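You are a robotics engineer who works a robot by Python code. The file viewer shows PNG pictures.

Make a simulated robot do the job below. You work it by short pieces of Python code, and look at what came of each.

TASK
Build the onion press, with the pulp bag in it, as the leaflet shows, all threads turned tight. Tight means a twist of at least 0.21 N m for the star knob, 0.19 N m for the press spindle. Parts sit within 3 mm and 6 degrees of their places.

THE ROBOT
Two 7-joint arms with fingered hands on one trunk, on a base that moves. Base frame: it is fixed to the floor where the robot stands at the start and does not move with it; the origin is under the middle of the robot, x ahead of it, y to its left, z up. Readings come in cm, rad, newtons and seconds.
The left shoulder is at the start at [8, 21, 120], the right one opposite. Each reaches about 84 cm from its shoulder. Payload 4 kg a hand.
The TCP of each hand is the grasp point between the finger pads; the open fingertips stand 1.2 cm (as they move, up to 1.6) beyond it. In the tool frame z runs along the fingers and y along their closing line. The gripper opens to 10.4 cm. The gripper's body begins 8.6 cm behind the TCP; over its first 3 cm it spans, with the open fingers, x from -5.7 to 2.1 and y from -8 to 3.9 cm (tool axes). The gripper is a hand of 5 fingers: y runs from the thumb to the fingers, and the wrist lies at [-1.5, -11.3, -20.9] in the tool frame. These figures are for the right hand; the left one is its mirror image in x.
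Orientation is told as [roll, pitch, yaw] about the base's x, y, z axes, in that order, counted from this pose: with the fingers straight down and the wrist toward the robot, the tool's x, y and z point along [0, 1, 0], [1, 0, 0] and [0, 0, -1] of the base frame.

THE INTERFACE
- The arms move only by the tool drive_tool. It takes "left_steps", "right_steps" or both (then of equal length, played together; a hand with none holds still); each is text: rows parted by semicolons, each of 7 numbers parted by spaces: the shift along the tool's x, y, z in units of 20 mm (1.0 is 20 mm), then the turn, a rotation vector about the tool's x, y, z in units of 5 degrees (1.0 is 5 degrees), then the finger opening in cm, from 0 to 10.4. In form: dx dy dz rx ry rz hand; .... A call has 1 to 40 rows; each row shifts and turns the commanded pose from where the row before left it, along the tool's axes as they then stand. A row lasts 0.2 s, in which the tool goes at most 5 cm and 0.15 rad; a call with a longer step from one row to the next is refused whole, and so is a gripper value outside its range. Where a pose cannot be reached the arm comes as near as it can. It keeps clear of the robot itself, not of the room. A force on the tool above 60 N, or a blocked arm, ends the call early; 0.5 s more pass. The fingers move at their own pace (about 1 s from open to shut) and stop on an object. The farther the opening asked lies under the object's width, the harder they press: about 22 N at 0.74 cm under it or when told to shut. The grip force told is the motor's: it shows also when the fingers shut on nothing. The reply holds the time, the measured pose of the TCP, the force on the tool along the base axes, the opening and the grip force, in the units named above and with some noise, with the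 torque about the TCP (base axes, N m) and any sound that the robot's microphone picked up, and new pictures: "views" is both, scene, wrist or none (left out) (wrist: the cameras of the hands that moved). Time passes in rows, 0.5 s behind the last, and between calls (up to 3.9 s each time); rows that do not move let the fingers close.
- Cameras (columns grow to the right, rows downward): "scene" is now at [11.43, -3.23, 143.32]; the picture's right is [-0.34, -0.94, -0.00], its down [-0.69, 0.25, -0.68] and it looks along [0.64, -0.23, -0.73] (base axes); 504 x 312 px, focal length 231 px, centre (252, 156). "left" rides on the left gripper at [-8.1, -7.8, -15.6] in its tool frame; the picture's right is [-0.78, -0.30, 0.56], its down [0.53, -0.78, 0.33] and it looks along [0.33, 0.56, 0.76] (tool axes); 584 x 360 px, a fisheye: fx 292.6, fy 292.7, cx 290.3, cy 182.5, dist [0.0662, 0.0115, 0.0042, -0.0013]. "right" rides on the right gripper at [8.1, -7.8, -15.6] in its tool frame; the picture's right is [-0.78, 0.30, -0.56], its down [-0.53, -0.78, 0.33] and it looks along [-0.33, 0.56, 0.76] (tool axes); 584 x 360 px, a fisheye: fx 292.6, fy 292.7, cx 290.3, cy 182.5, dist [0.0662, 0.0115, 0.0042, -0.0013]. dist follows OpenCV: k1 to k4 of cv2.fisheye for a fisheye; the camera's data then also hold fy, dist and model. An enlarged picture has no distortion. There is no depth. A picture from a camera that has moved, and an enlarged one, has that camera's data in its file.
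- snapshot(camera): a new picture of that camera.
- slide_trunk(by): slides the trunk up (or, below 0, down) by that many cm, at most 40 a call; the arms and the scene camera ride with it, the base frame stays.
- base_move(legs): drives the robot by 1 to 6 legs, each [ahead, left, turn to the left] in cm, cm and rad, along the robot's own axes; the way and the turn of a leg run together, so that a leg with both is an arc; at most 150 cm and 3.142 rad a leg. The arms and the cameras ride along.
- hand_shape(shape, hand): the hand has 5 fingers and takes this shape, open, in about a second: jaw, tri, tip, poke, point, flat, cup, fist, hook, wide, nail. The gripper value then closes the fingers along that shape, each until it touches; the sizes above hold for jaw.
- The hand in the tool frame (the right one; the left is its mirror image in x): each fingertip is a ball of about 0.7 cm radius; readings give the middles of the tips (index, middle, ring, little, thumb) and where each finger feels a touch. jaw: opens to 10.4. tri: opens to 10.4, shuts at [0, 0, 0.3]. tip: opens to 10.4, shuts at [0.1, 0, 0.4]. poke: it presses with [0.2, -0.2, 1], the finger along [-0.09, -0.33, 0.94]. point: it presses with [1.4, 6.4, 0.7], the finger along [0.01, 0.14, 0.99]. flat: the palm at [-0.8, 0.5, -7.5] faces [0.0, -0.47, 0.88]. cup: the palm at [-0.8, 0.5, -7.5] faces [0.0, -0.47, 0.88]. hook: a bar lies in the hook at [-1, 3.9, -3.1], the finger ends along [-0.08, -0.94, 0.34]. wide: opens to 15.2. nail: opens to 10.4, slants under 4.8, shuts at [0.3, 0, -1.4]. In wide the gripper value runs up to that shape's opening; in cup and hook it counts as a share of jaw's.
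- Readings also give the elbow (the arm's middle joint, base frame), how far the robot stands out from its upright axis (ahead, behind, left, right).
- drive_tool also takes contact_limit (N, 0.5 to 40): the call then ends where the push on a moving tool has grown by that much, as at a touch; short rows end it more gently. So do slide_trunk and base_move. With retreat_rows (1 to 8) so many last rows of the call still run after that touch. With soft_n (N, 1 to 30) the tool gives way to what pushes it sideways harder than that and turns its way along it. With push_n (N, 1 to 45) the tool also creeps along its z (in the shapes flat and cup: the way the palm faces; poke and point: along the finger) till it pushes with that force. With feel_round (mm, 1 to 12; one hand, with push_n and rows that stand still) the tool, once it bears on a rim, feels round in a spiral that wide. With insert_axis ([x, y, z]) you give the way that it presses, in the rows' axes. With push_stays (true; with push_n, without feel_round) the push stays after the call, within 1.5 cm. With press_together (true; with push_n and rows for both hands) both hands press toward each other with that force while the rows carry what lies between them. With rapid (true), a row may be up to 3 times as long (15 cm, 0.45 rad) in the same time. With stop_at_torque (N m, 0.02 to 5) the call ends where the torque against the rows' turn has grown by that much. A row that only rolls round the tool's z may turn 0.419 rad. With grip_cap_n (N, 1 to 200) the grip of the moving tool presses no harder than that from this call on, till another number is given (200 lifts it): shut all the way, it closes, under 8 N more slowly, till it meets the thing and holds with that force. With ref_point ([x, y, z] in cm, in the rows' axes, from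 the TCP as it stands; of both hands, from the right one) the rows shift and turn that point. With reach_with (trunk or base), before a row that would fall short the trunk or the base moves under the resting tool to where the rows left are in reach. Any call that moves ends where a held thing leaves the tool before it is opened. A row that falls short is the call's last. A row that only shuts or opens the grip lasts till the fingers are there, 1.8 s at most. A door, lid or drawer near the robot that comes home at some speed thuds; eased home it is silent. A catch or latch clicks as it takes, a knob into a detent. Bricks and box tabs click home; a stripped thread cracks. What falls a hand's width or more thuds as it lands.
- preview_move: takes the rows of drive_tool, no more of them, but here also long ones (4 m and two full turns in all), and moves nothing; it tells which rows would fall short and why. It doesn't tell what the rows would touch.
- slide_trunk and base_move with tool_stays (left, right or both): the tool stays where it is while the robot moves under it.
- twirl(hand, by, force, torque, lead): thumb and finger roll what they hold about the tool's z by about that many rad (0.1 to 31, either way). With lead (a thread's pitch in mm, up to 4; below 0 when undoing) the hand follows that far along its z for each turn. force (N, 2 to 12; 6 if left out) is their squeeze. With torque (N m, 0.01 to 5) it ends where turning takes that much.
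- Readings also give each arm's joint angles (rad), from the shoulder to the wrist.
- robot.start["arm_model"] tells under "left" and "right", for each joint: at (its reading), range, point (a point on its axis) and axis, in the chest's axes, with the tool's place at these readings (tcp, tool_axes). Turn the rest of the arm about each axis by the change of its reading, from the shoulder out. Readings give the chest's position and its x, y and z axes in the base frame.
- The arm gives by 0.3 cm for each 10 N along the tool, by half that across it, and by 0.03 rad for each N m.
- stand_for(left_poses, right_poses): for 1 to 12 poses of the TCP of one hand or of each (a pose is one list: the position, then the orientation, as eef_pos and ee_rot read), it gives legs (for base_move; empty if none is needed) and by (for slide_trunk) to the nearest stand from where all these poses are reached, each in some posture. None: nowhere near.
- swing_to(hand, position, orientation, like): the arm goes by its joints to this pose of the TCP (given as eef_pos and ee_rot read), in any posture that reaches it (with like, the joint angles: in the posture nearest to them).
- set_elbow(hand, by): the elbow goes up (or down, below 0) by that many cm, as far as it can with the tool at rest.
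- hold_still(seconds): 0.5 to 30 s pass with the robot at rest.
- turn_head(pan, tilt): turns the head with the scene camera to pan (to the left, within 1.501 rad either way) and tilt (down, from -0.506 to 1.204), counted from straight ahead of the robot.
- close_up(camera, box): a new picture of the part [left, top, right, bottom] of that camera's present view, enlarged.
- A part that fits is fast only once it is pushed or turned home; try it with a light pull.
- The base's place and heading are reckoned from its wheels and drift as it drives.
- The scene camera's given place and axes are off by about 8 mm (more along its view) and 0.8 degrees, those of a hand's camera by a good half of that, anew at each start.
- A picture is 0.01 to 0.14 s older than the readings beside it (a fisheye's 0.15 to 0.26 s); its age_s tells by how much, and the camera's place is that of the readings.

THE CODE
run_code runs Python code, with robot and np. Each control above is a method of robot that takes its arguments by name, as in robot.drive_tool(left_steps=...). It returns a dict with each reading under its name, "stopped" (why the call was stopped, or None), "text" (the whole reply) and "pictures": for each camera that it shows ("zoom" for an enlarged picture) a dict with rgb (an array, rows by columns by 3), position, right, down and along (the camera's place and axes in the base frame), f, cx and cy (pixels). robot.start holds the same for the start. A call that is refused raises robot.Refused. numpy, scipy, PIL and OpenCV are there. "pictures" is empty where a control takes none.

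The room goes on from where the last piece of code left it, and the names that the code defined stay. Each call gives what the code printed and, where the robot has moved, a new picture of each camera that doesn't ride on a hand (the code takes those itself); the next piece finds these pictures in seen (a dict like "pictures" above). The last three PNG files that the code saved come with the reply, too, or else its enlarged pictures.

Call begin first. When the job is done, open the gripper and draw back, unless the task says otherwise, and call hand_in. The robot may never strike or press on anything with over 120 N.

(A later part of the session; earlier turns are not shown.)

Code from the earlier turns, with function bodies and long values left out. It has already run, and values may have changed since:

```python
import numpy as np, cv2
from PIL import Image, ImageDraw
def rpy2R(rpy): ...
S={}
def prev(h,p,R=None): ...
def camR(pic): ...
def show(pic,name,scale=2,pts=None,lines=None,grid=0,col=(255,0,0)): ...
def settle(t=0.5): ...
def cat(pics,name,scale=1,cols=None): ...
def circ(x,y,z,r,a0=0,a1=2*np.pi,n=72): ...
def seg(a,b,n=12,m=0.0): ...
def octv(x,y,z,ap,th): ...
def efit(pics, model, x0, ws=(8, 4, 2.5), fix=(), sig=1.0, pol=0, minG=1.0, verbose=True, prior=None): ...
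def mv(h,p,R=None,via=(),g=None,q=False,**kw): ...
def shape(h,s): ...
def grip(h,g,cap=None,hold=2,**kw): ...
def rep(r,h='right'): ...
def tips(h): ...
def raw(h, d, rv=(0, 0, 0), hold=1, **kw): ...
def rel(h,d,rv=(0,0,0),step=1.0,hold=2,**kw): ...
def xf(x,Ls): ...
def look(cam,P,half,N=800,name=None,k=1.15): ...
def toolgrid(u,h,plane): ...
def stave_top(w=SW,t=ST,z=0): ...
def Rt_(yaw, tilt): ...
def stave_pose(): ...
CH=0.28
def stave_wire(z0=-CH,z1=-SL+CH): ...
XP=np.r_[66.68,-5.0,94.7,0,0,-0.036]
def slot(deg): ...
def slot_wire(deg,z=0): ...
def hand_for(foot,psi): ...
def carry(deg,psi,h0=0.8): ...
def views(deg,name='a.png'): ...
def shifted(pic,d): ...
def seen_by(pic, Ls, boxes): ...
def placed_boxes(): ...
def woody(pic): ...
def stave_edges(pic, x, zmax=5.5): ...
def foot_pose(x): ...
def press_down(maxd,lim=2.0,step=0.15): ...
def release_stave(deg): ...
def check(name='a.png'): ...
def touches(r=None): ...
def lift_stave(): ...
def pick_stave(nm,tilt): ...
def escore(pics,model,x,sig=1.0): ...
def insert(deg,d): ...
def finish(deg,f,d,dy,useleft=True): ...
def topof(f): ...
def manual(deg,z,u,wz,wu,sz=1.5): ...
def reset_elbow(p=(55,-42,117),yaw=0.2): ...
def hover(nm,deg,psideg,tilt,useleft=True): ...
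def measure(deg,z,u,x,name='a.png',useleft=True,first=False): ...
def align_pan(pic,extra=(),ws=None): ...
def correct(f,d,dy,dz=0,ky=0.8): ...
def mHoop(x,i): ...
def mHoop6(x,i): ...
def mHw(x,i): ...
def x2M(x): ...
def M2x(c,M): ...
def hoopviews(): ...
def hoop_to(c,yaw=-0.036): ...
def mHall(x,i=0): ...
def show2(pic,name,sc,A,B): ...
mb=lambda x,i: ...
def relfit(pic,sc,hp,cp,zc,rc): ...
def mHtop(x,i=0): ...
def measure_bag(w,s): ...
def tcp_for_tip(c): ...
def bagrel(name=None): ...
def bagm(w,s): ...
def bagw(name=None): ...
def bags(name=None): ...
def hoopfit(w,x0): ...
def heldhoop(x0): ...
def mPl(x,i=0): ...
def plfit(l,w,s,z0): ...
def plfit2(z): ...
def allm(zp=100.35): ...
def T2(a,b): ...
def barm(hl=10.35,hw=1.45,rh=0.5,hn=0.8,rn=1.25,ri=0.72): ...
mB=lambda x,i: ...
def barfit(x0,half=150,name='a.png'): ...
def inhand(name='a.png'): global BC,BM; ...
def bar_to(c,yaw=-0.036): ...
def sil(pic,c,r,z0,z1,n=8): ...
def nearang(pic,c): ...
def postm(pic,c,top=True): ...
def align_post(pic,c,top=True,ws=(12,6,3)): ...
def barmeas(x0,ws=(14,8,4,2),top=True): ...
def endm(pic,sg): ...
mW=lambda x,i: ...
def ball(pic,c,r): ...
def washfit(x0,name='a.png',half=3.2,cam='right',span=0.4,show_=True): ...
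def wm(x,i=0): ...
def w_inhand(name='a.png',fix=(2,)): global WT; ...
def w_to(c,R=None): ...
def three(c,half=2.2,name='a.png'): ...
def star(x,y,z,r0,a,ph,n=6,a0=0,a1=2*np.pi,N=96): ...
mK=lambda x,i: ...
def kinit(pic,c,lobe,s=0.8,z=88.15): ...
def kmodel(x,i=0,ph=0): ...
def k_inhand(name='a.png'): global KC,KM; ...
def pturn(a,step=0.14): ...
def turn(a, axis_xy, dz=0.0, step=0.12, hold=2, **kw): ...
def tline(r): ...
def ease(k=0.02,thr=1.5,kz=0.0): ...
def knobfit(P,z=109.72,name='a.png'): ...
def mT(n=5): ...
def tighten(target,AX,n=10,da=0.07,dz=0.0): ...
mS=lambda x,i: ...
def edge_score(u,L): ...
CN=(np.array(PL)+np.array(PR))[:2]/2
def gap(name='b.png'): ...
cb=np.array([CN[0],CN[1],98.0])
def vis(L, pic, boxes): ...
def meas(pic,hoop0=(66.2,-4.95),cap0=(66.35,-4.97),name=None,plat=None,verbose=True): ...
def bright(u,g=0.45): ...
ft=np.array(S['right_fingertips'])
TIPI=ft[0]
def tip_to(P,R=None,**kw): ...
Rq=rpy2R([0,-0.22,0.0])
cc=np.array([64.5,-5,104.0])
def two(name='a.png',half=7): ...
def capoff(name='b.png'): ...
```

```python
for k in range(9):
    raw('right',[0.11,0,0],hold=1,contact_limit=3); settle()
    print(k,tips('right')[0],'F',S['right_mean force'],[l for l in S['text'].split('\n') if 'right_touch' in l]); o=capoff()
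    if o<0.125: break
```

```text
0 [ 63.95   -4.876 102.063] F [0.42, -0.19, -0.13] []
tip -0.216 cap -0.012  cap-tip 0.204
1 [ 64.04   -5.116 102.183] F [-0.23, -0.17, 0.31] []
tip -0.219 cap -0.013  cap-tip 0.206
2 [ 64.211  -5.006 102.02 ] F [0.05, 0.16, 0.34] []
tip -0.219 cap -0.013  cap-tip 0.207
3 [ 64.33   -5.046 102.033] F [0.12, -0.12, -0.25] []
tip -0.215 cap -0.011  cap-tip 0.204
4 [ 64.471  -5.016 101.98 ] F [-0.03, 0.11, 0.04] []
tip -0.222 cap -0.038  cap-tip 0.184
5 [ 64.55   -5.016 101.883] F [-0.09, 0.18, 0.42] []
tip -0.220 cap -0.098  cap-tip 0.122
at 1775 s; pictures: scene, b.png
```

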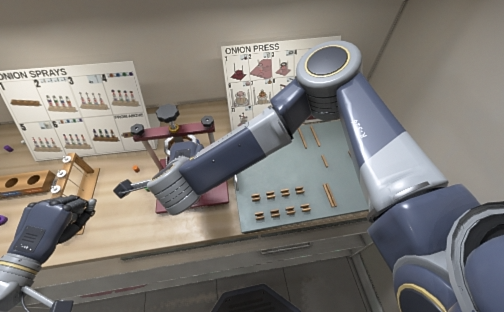

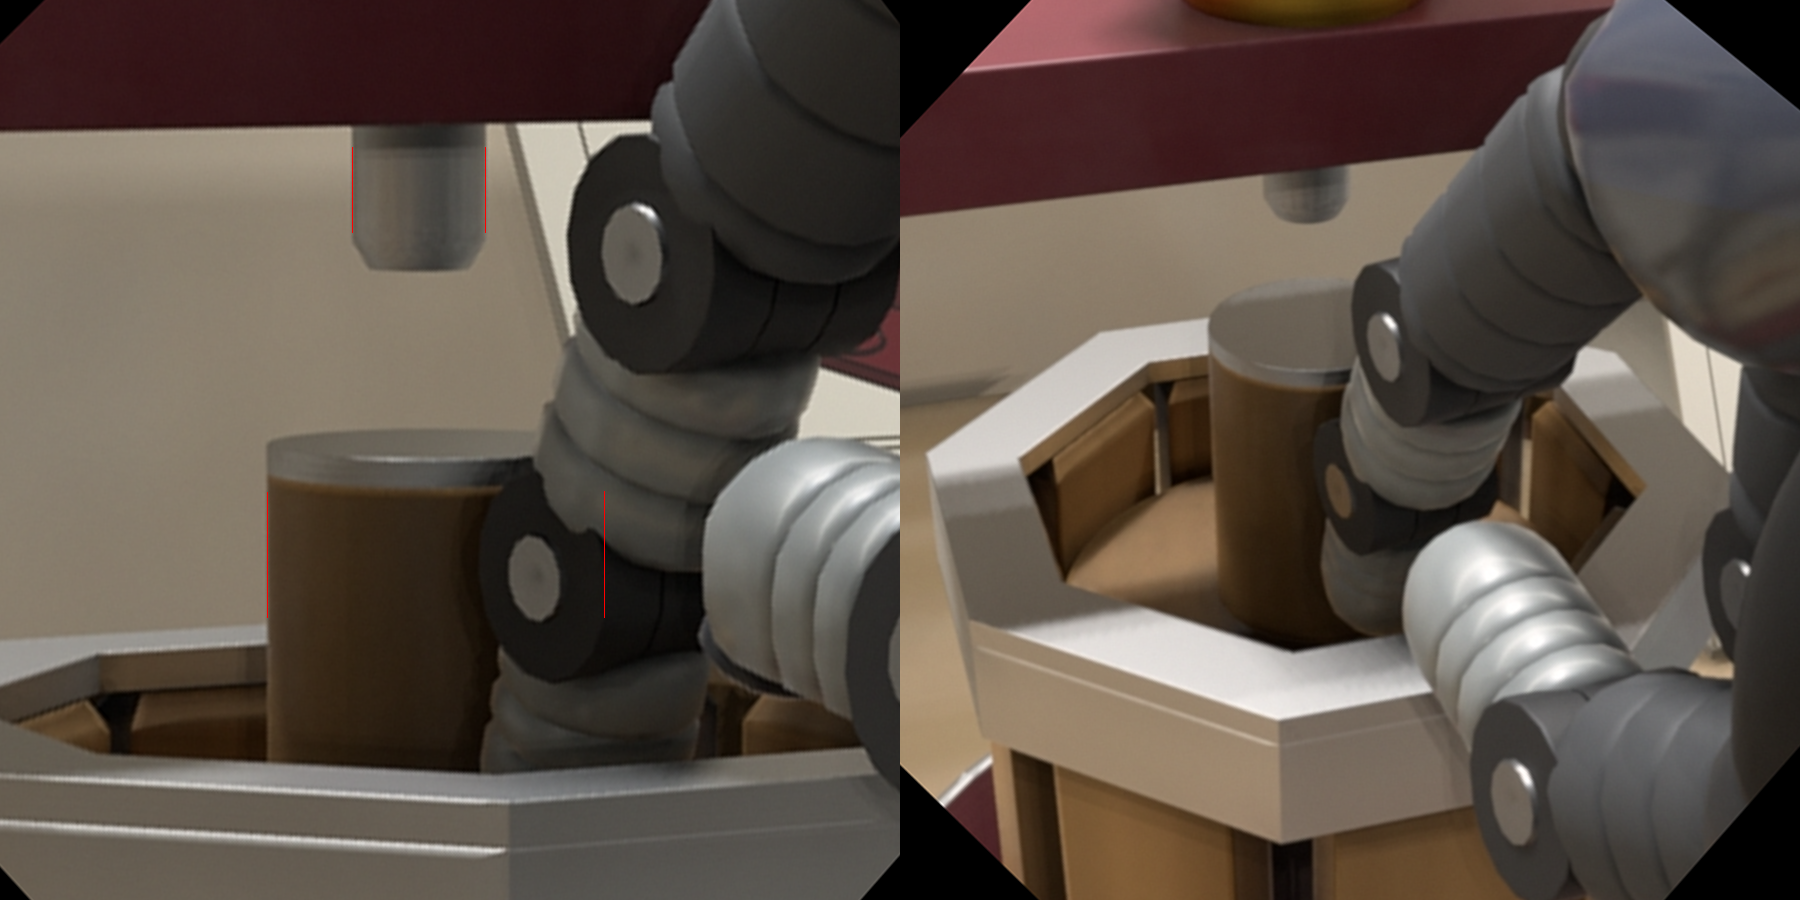

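```python
raw('right',[0.07,0,0],hold=1,contact_limit=3); settle(); print(tips('right')[0]); o=capoff('a.png')
raw('right',[-0.5,0,0.1],hold=1,contact_limit=3)
tip_to([63.7,-5,104.3],step=0.5,contact_limit=3); o=capoff('a.png')
tip_to([60.2,-4.85,104.3],step=1.0,contact_limit=3)
tip_to([60.2,-4.85,101.6],step=0.6,contact_limit=3); settle(); print(tips('right')[[0,4]])
def hoopoff(name='b.png'):
    l=look('left',[CN[0],CN[1],99.0],7.2,N=950); r_=l['right'][:2]
    xp=efit([l],lambda x,i:[circ(CN[0]+x[0]*r_[0],CN[1]+x[0]*r_[1],93.05+x[1],6.73,nearang(l,CN)-1.6,nearang(l,CN)+0.2,24)],[-0.1,0],ws=(10,6,3,2),verbose=False)
    def mh(x,i):
        v=octv(CN[0]+x[0]*r_[0],CN[1]+x[0]*r_[1],102.1+x[1],4.38,-0.042); k=np.argmin(v[:,:2]@r_)
        return [seg(v[k],v[k]-[0,0,1.5],8,0.1)]
    xh=efit([l],lambda x,i:mh([x[0],0],i),[0.05],ws=(14,8,4,2),verbose=False)
    xt=efit([l],lambda x,i:sil(l,[CN[0]+x[0]*r_[0],CN[1]+x[0]*r_[1]],0.47,105.35,105.95,6),[-0.2],ws=(12,5,3),verbose=False)
    print('plat %.3f tip %.3f hoop %.3f  hoop-tip %.3f'%(xp[0],xt[0],xh[0],xh[0]-xt[0]))
    a=show(l,None,1,lines=mh([xh[0],0],0)+sil(l,CN+xt[0]*r_,0.47,105.35,105.95,6))
    w=look('right',[CN[0]-1,CN[1],101],6.5,N=950); Image.fromarray(np.hstack([np.array(a),w['rgb']])).save(name); return xh[0]-xt[0]
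h0=hoopoff()
```

```text
[ 64.69   -5.136 101.923]
tip -0.220 cap -0.110  cap-tip 0.109
right at [57.56, -6.36, 102.92] [0.0, -0.219, -0.001] err [-0.062  0.06  -0.011] elbow [49.91, -34.64, 131.61] q [-0.093, 1.602, -1.936, 1.698, 0.716, -1.492, 1.986] w 9.59 gf 0.1
tip -0.231 cap -0.118  cap-tip 0.113
right at [54.01, -6.1, 102.86] [-0.002, -0.219, -0.001] err [-0.112  0.17  -0.071] elbow [49.58, -33.9, 130.79] q [-0.131, 1.58, -1.918, 1.775, 0.707, -1.595, 2.049] w 9.59 gf 0.1
right at [54.19, -6.36, 100.33] [0.004, -0.217, 0.0] err [ 0.068 -0.09   0.099] elbow [49.42, -33.63, 129.89] q [-0.143, 1.539, -1.983, 1.749, 0.661, -1.555, 2.098] w 9.59 gf 0.0
[[ 60.281  -4.94  101.697]
 [ 56.597  -4.561 103.589]]
plat 0.056 tip -0.218 hoop 0.083  hoop-tip 0.301
at 1786 s; pictures: scene, a.png, b.png
```

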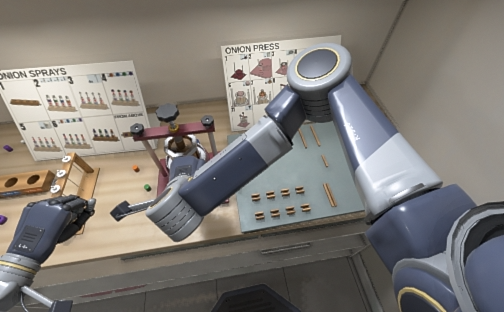

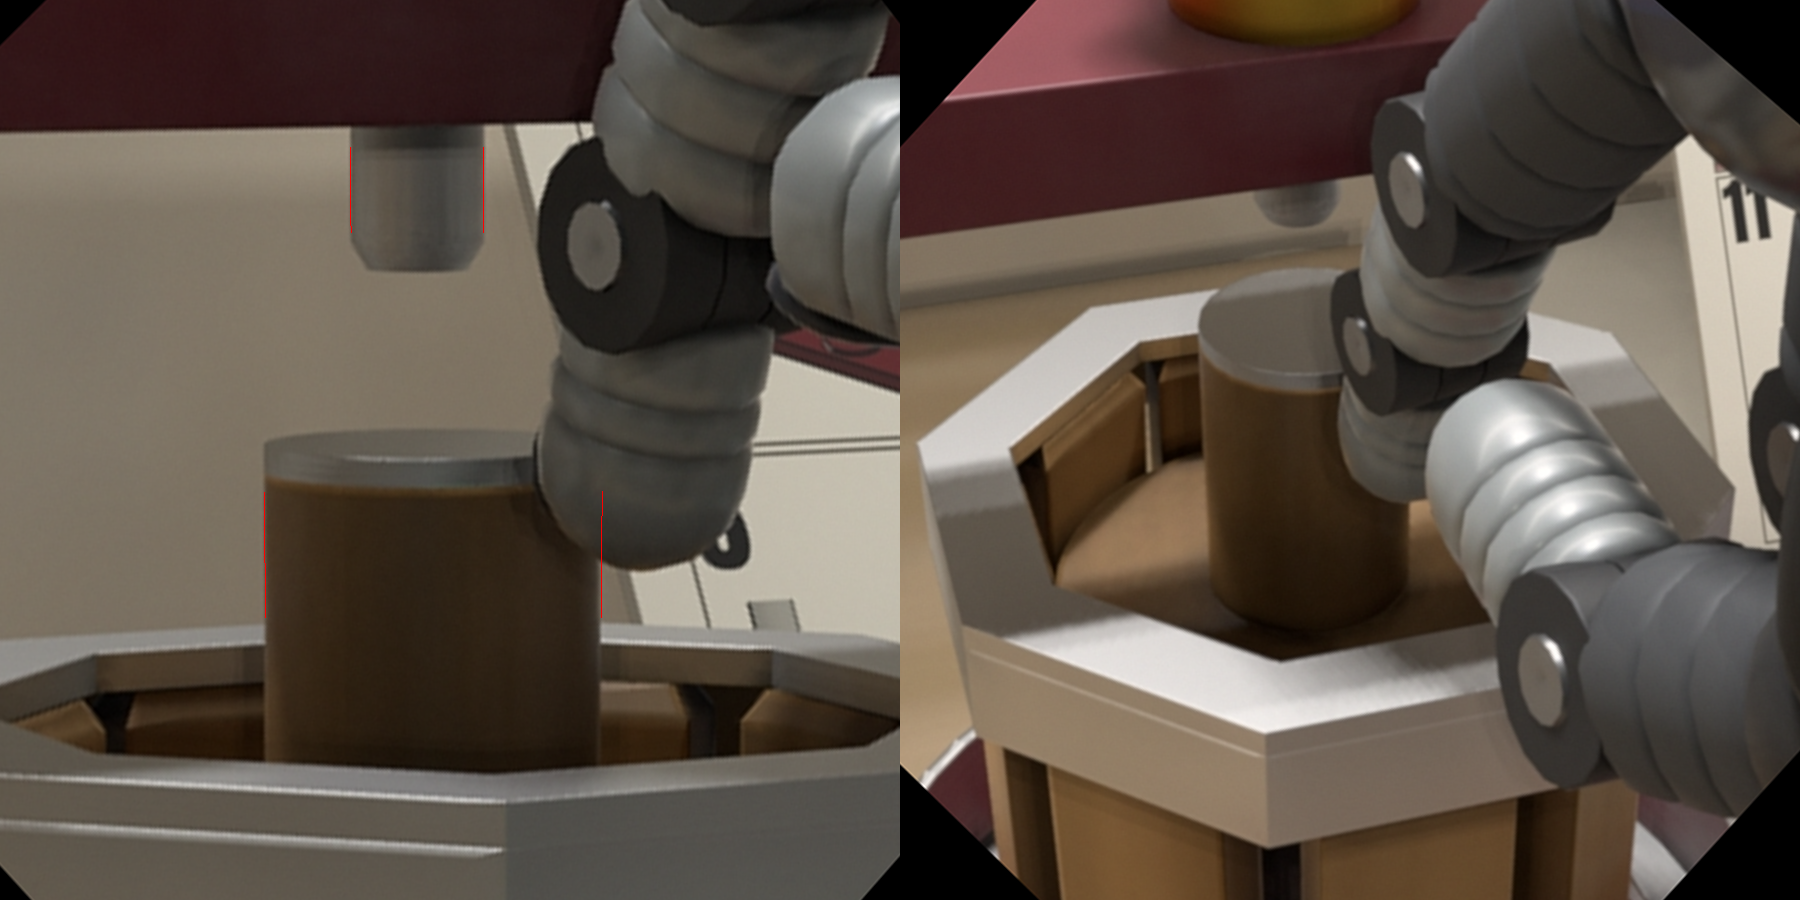

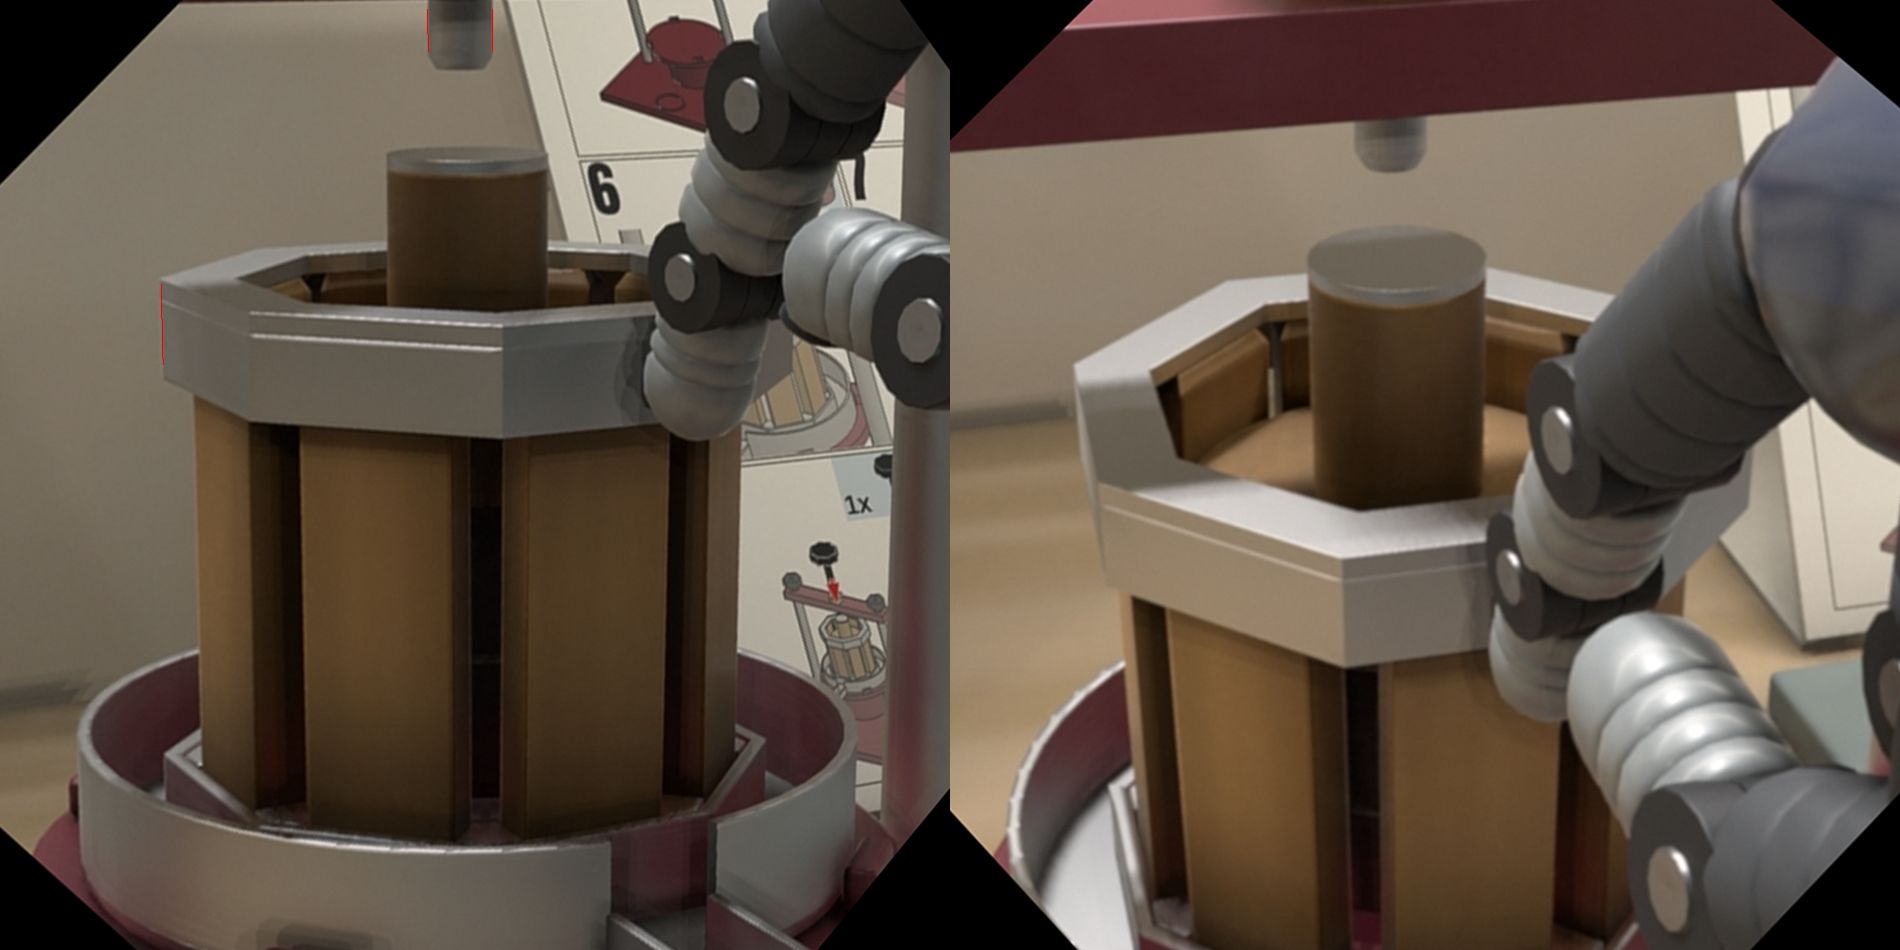

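```python
raw('right',[0.5,0.04,0],hold=1,contact_limit=3); settle(); print(tips('right')[0]); h=hoopoff()
for k in range(9):
    raw('right',[0.12,0,0],hold=1,contact_limit=3); settle()
    print(k,tips('right')[0],'F',S['right_mean force'],[l for l in S['text'].split('\n') if 'right_touch' in l]); h=hoopoff()
    if h<0.115 or abs(S['right_mean force'][0])>2: break
```

```text
[ 60.694  -4.878 101.699]
plat 0.101 tip -0.226 hoop 0.073  hoop-tip 0.300
0 [ 60.754  -4.958 101.679] F [-0.32, -0.15, -0.28] []
plat 0.009 tip -0.220 hoop 0.076  hoop-tip 0.295
1 [ 60.944  -4.858 101.699] F [0.65, 0.0, 0.19] []
plat 0.112 tip -0.220 hoop 0.077  hoop-tip 0.296
2 [ 61.084  -4.978 101.609] F [-0.34, -0.42, -0.16] []
plat 0.010 tip -0.220 hoop 0.076  hoop-tip 0.297
3 [ 61.064  -4.908 101.659] F [0.09, 0.33, -0.21] []
plat 0.058 tip -0.214 hoop 0.096  hoop-tip 0.309
4 [ 61.234  -4.898 101.719] F [0.11, 0.18, 0.32] []
plat -0.005 tip -0.225 hoop 0.112  hoop-tip 0.336
5 [ 61.514  -4.988 101.639] F [-0.23, -0.2, -0.08] []
plat 0.102 tip -0.220 hoop 0.011  hoop-tip 0.231
6 [ 61.514  -4.918 101.809] F [-0.16, 0.39, 0.11] []
plat 0.005 tip -0.222 hoop -0.086  hoop-tip 0.136
7 [ 61.81   -5.078 101.734] F [-0.4, 0.15, -0.19] ['right_touch: [[1.03, 6.89, 0.52], -, -, -, -]']
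plat 0.149 tip -0.219 hoop -0.166  hoop-tip 0.053
at 1797 s; pictures: scene, b.png
```

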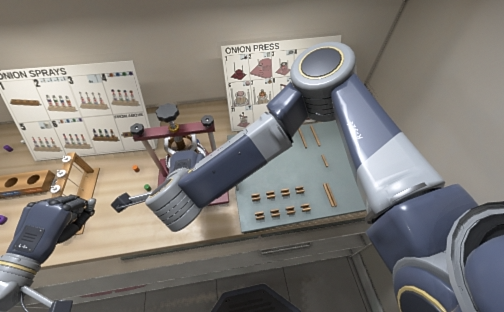

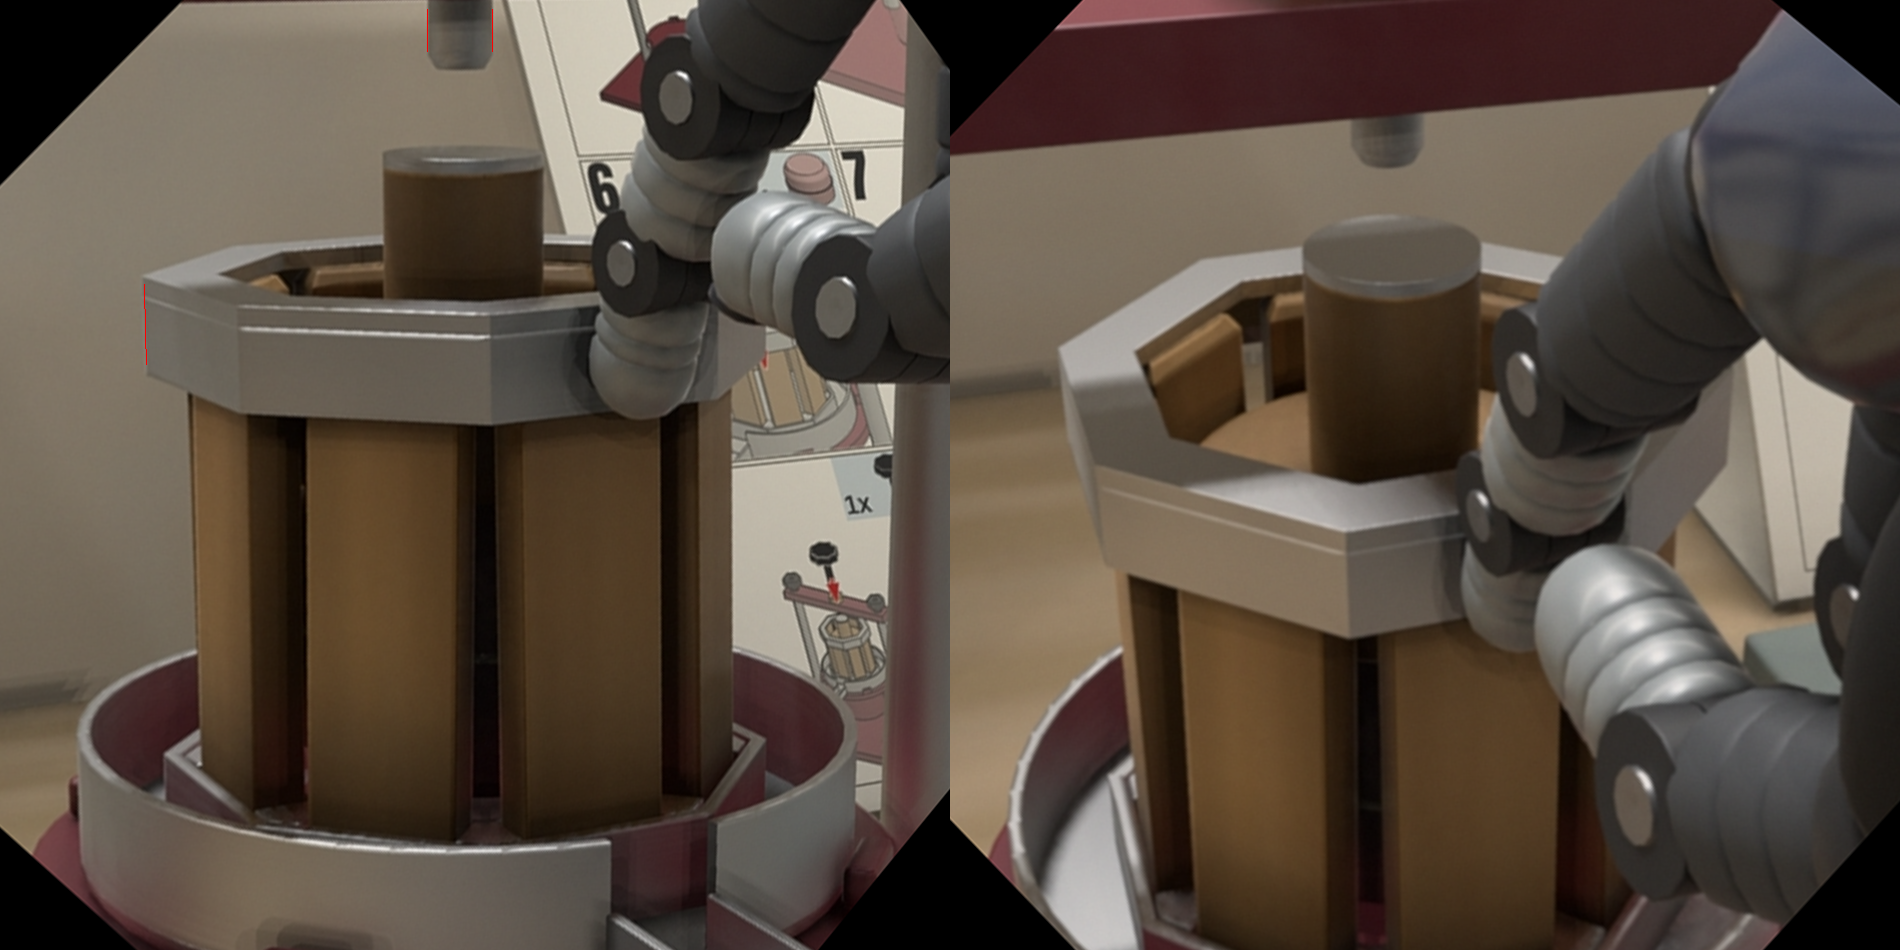

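```python
raw('right',[-0.4,0,0],hold=1); rel('right',[-2.5,0,0],step=0.6); settle()
h=hoopoff('a.png')
mv('right',[50,-16,112],0.3,step=2.0); settle()
vS=look('scene',cb,9,N=950); vE=look('left',cb,9,N=950)
ims=[meas(p_,hoop0=(66.4,-4.95),cap0=(66.6,-5)) for p_ in (vS,vE)]
Image.fromarray(np.hstack(ims)).save('b.png')
```

```text
plat 0.145 tip -0.219 hoop -0.059  hoop-tip 0.160
right at [50.04, -16.04, 112.0] [-0.009, 0.0, 0.3] err [ 0.04 -0.04  0.  ] elbow [45.28, -49.75, 138.04] q [0.431, 1.845, -1.583, 2.154, 1.136, -1.349, 1.531] w 0.0 gf 0.0
plat [66.622 -5.091] hoop [ 0.059 -0.008] yaw -0.059 cap [-0.151  0.029] | right [ 0.272 -0.962] hoop.r 0.02 cap.r -0.07
plat [66.525 -4.825] hoop [0.019 0.023] yaw -0.064 cap [ 0.151 -0.037] | right [-0.478 -0.878] hoop.r -0.03 cap.r -0.04
at 1804 s; pictures: scene, a.png, b.png
```

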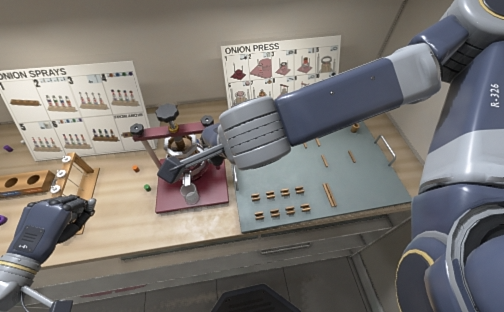

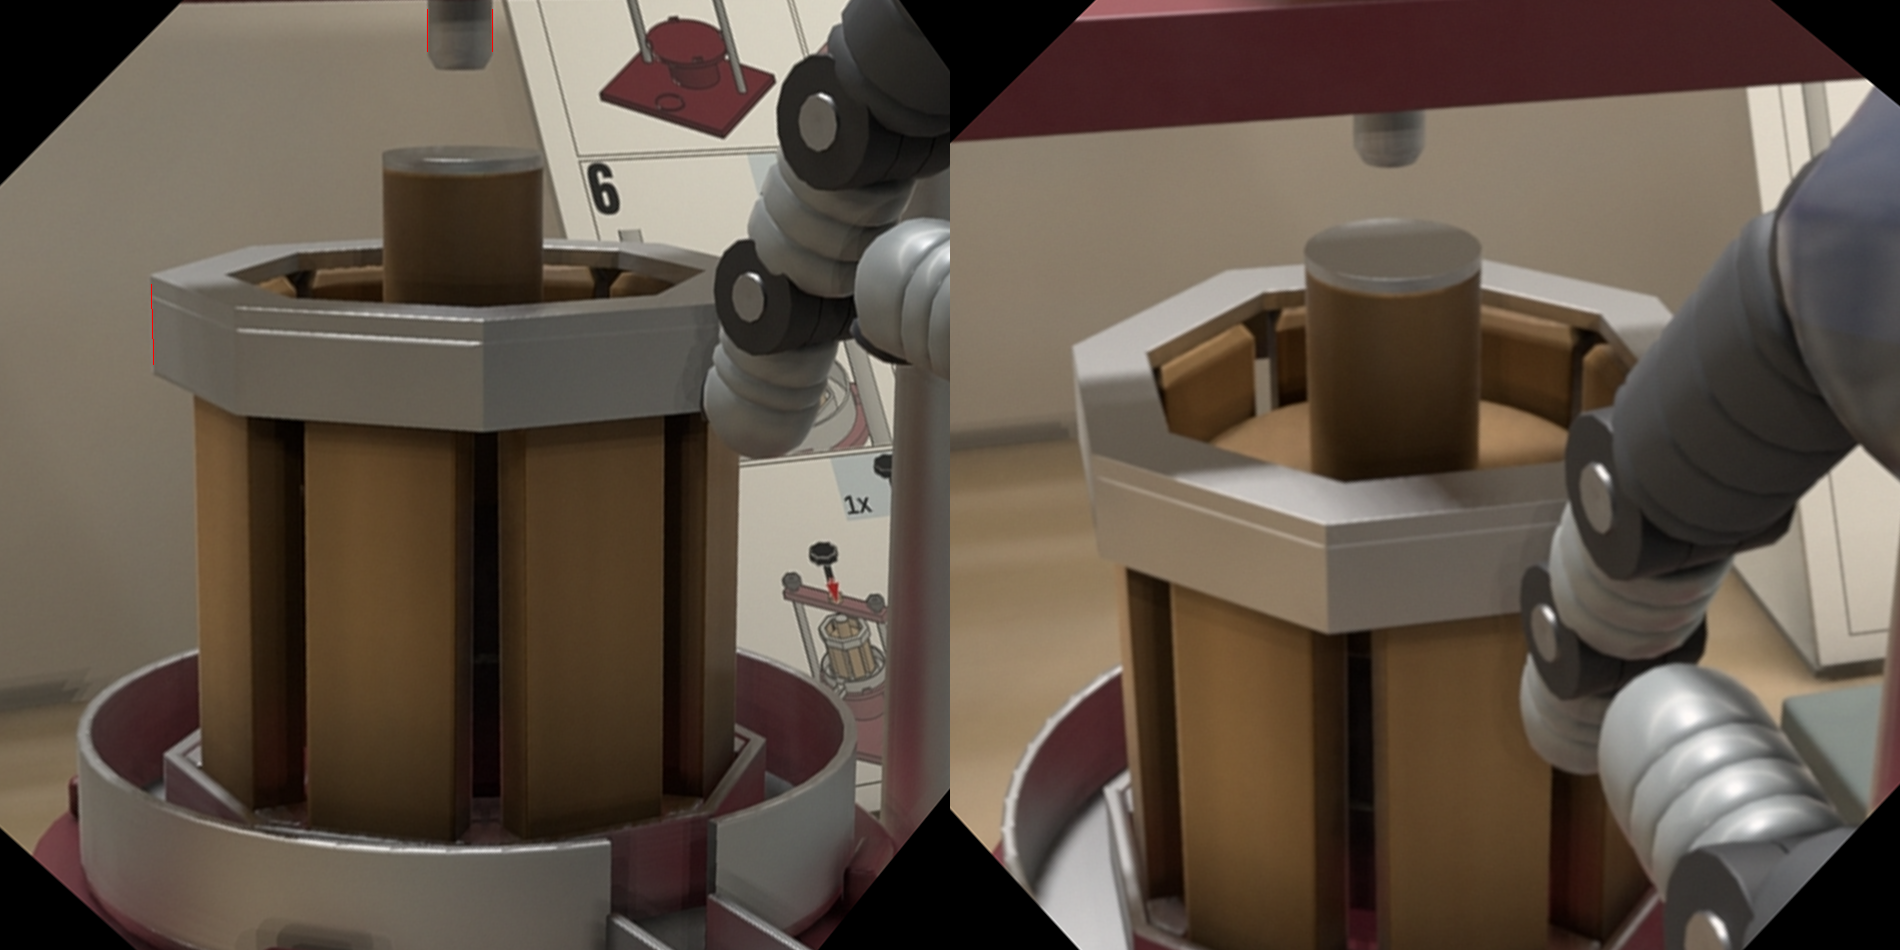

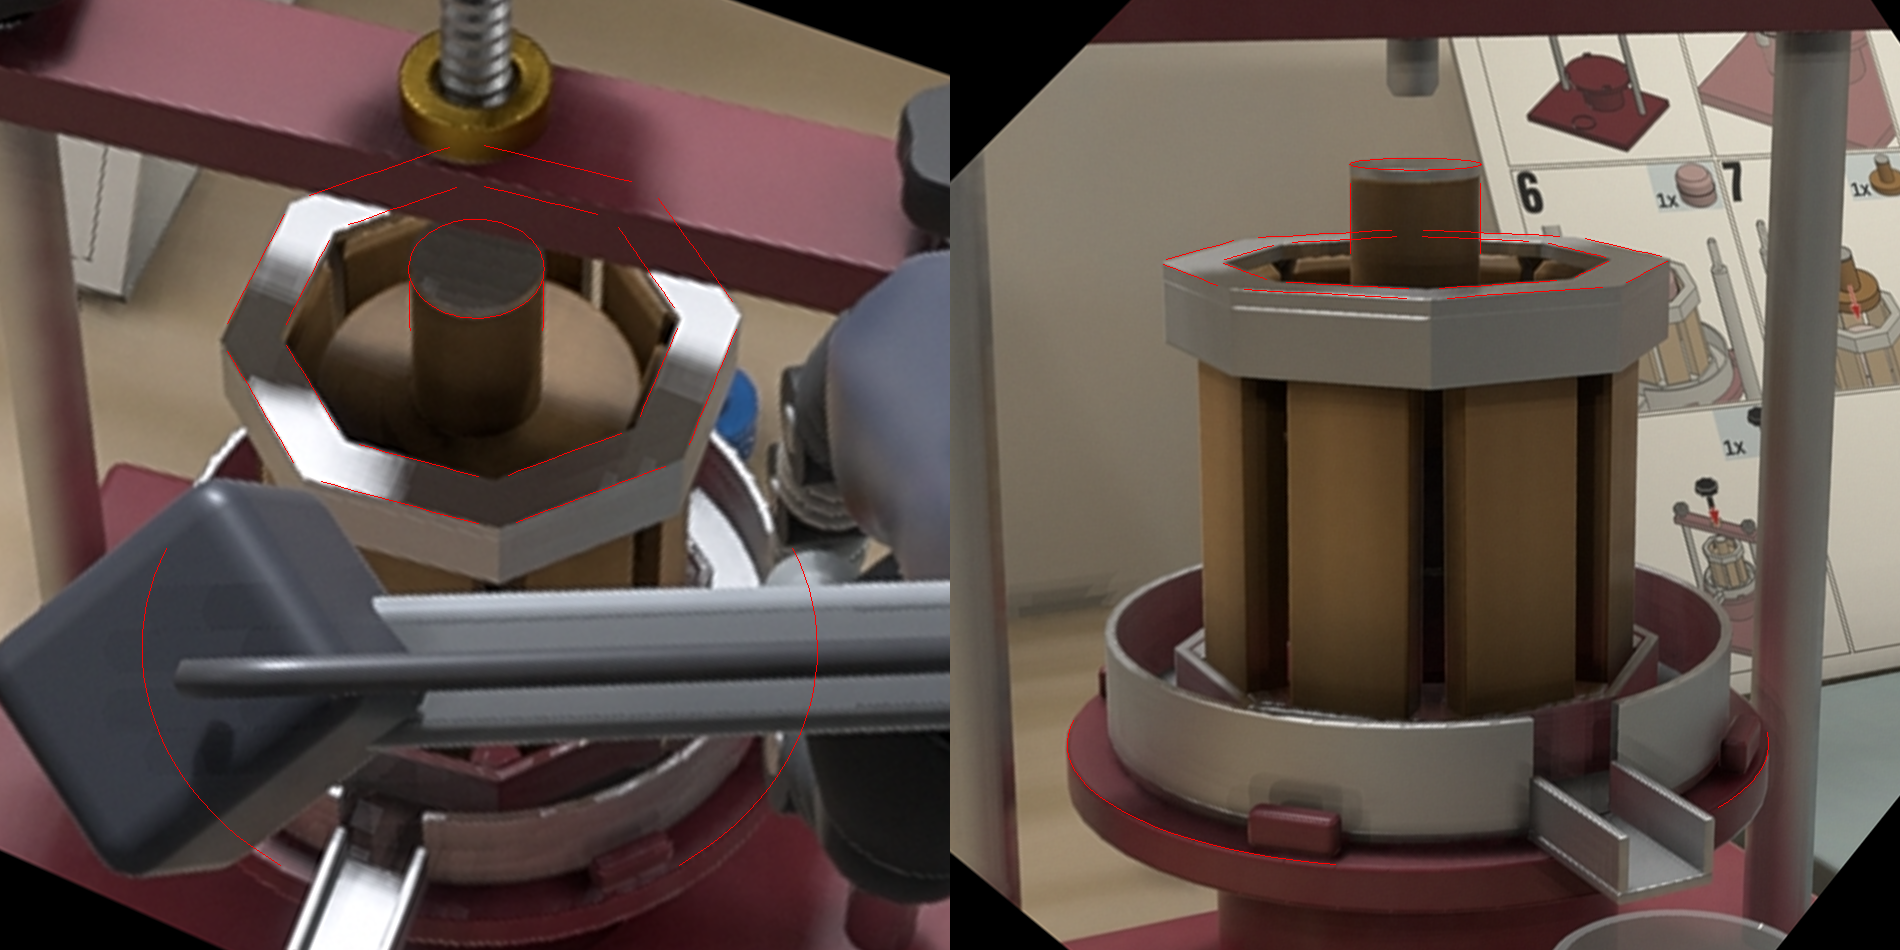

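```python
shape('right','tri'); grip('right',9.5)
mv('right',[56.5,-5,113],0.8,step=2.0); settle()
vF=look('right',cb,9,N=950)
mv('right',[58.5,3,113],-0.5,via=[([55.5,0,113],0.1)],step=2.0); settle()
vL=look('right',cb,9,N=950)
ims=[meas(p_,hoop0=(66.4,-4.95),cap0=(66.6,-5)) for p_ in (vF,vL)]
Image.fromarray(np.hstack(ims)).save('a.png')
cat([bright(look('left',[CN[0]-2.7,CN[1]+1.1,97.0],4.0,N=900)),bright(look('right',[CN[0]-1.1,CN[1]+2.7,96.0],4.0,N=900))],'b.png')
```

```text
right_eef_pos: [50.04, -16.04, 112.0] | right_ee_rot: [-0.009, -0.001, 0.302] | right_contact_force: [0.4, -0.7, -0.5] | right_mean force: [0.09, -0.16, -0.03] | right_torque: [-0.01, 0.03, 0.0] | right_width: 9.22 | right_grip_force: 0.1 | right_fingertips: [[0.93, 5.34, 0.42], [-0.9, 5.46, 0.33], [-2.49, -0.76, -5.42], [-3.6, -0.79, -6.26], [0.03, -5.63, 0.16]]
right at [56.41, -5.04, 113.17] [0.0, 0.006, 0.799] err [-0.09 -0.04  0.17] elbow [48.26, -44.25, 135.49] q [0.22, 1.765, -1.58, 1.684, 1.323, -1.052, 0.789] w 9.22 gf 0.1
right at [58.58, 2.93, 113.06] [-0.001, 0.0, -0.507] err [ 0.08 -0.07  0.06] elbow [46.12, -22.75, 135.99] q [-0.522, 1.756, -1.759, 0.962, 1.225, -1.766, 1.92] w 9.22 gf 0.1
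plat [66.751 -4.972] hoop [ 0.082 -0.098] yaw -0.058 cap [-0.1   -0.025] | right [ 0.016 -1.   ] hoop.r 0.10 cap.r 0.02
plat [66.588 -4.963] hoop [ 0.143 -0.026] yaw -0.052 cap [0.009 0.185] | right [-0.861 -0.508] hoop.r -0.11 cap.r -0.10
at 1815 s; pictures: scene, a.png, b.png
```

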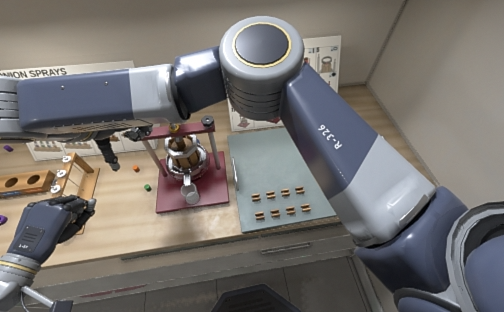

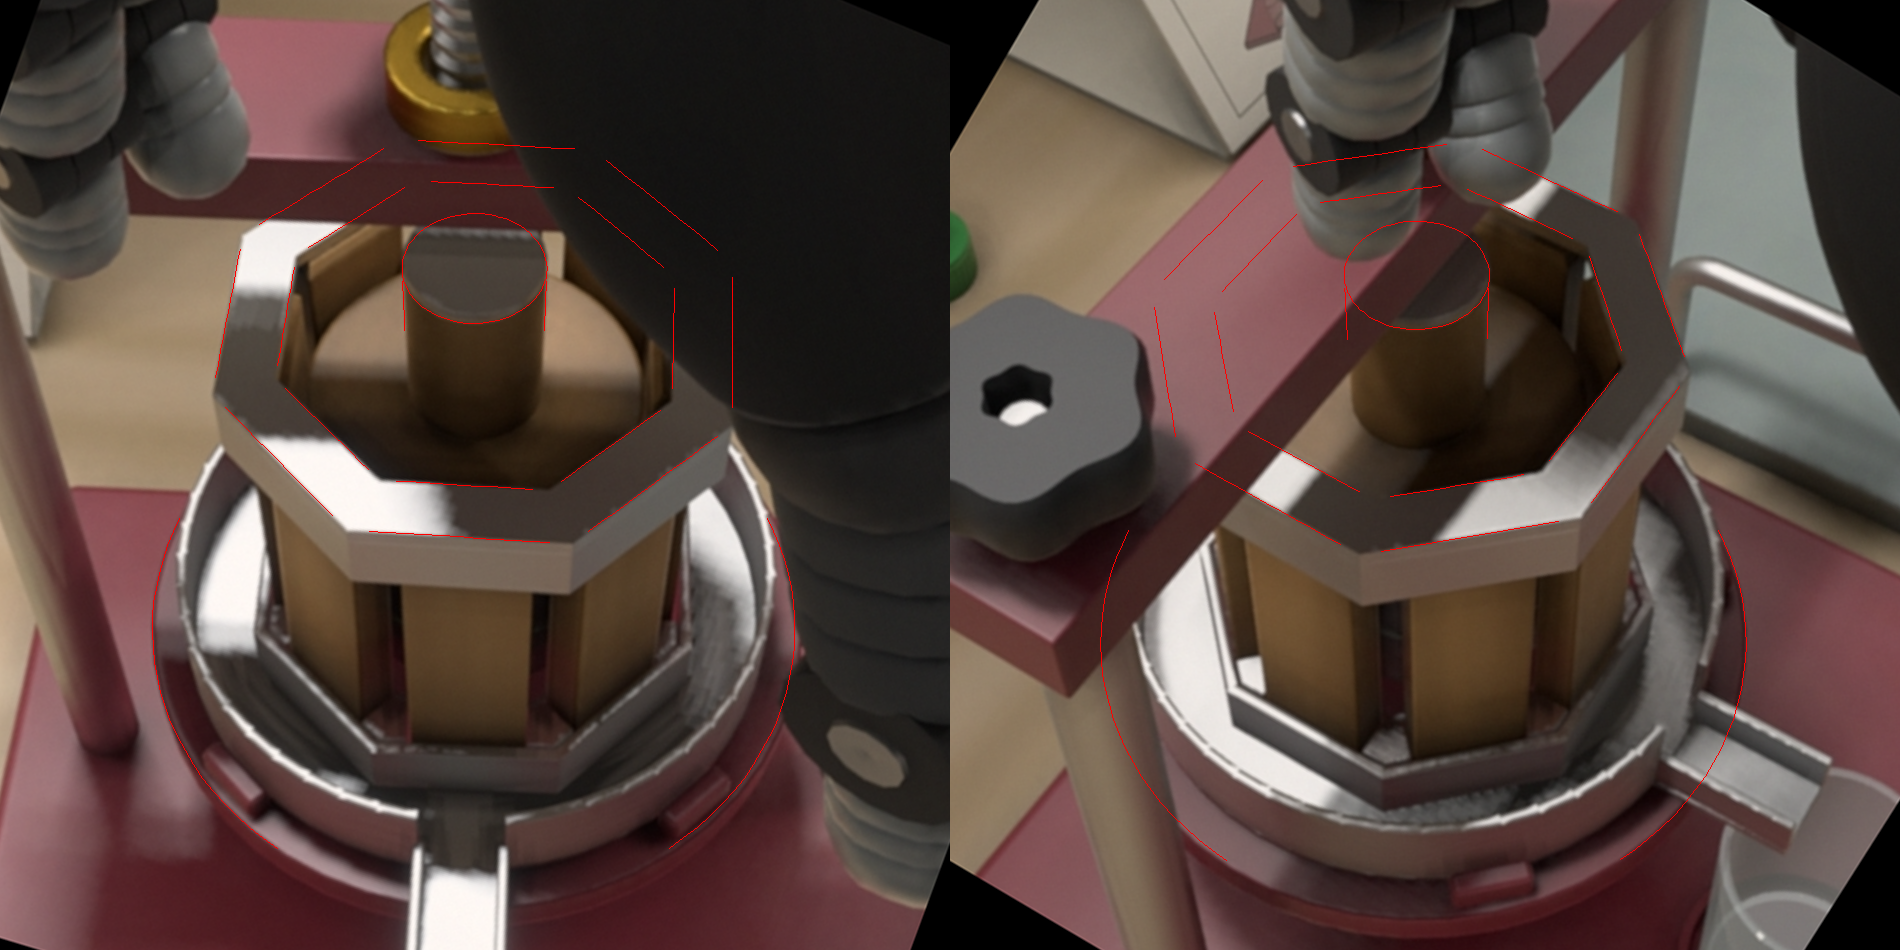

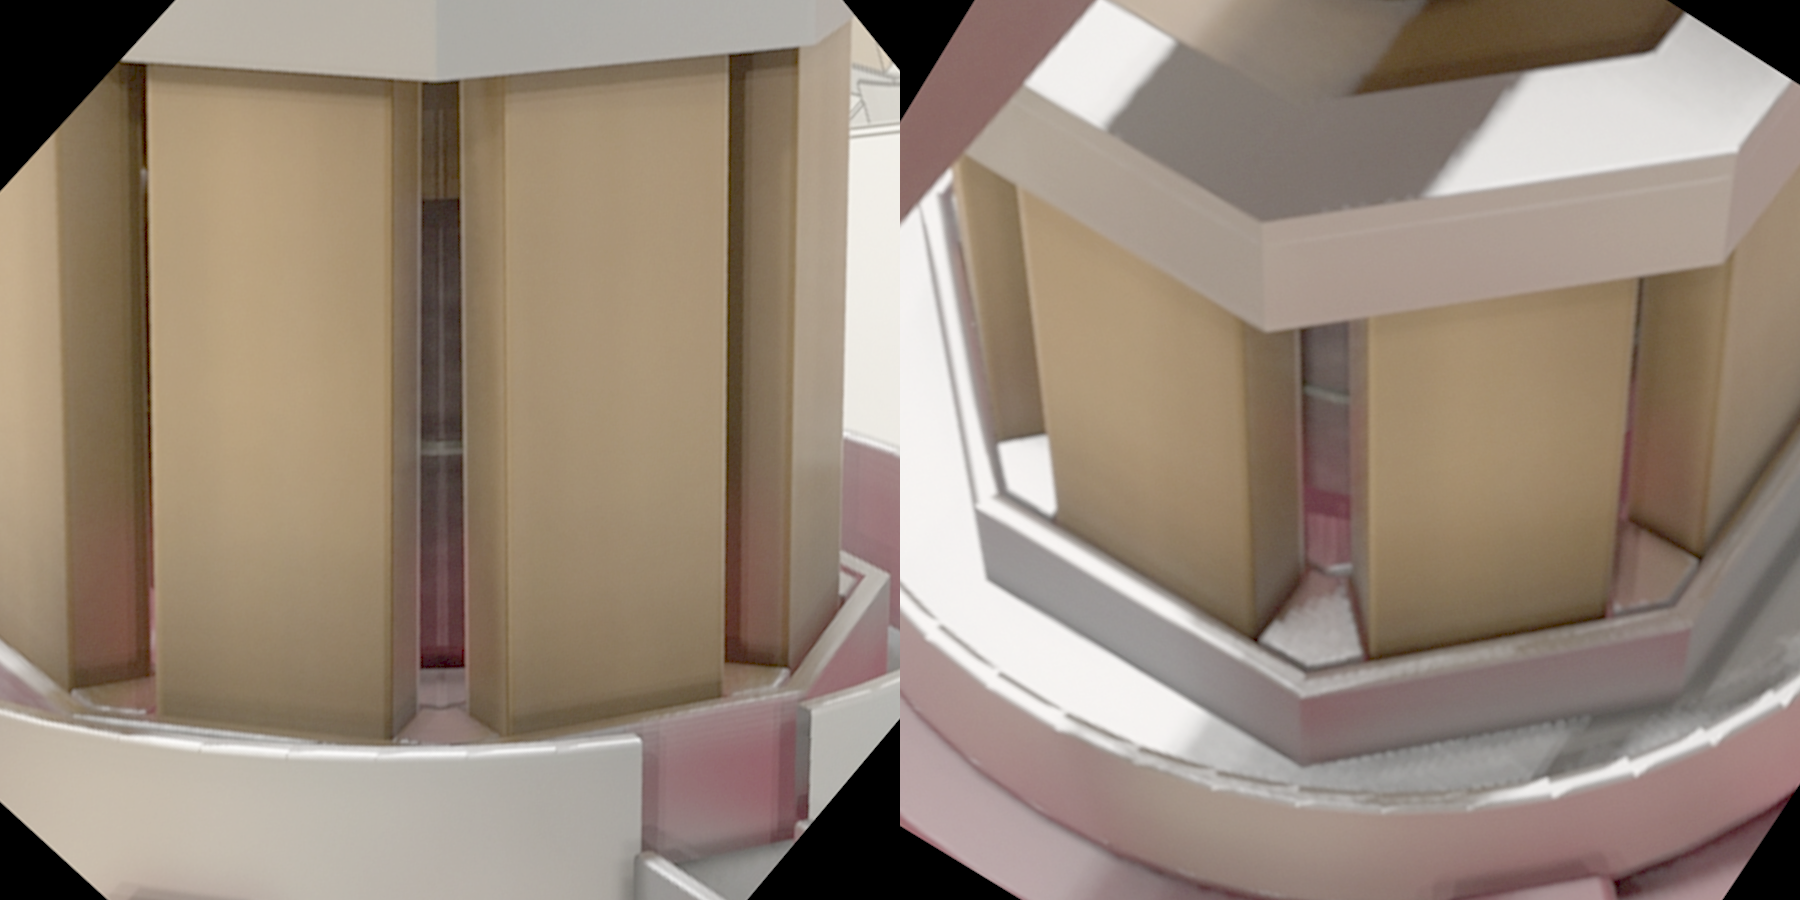

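```python
def pan_align(pic):
    a=nearang(pic,CN); M=camR(pic)
    arcs=[circ(66.68,-5,95.25,5.98,t0,t1,14) for t0,t1 in ((a+0.5,a+1.7),(a-1.7,a-0.5))]
    arcs=[L[np.abs(np.arctan2(L[:,1]+5,-(L[:,0]-66.68)))>0.25] for L in arcs]
    Ls=arcs+[circ(66.68,-5,93.05,6.73,t0,t1,14) for t0,t1 in ((a+0.7,a+1.6),(a-1.6,a-0.7))]
    model=lambda x,i:[L+M[:,0]*x[0]+M[:,1]*x[1] for L in Ls]
    cs_=[efit([pic],model,[i,j],ws=(10,5,3,2),verbose=False) for i in (-.15,0,.15) for j in (-.15,0,.15)]
    x=max(cs_,key=lambda x:edge_score(pic,np.vstack(model(x,0)))); print('align',x)
    q=dict(pic); q['position']=pic['position']-M[:,0]*x[0]-M[:,1]*x[1]; return q,Ls
def stave_lines(pic):
    out=[]
    for d in range(0,360,45):
        W=xf(np.r_[slot(d)+[0,0,7.06],0,0,np.radians(d)+XP[5]],stave_wire(-CH,-7.06))
        facing=np.cos(np.radians(d)-nearang(pic,CN))
        if facing>0.2: out+=[np.array([np.r_[L[0,:2],100.5],L[1]]) for L in (W[1],W[2])]
        elif facing<-0.2: out+=[np.array([L[0],np.r_[L[0,:2],100.35]]) for L in (W[0],W[3])]+[np.array([W[0][0],W[3][0]])]
    return out
def stave_view(pic,name,box=None):
    q,Ls=pan_align(pic); im=show(bright(q,0.7),None,2,lines=stave_lines(q)+Ls,col=(0,255,0))
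    im=im.crop(box or (250,250,1650,1750)); im.save(name); return q
qF=stave_view(vF,'a.png'); qL=stave_view(vL,'b.png'); qE=stave_view(vE,'c.png')
```

```text
align [0.016 0.029]
align [0.056 0.11 ]
align [-0.06   0.107]
at 1815 s; pictures: a.png, b.png, c.png
```

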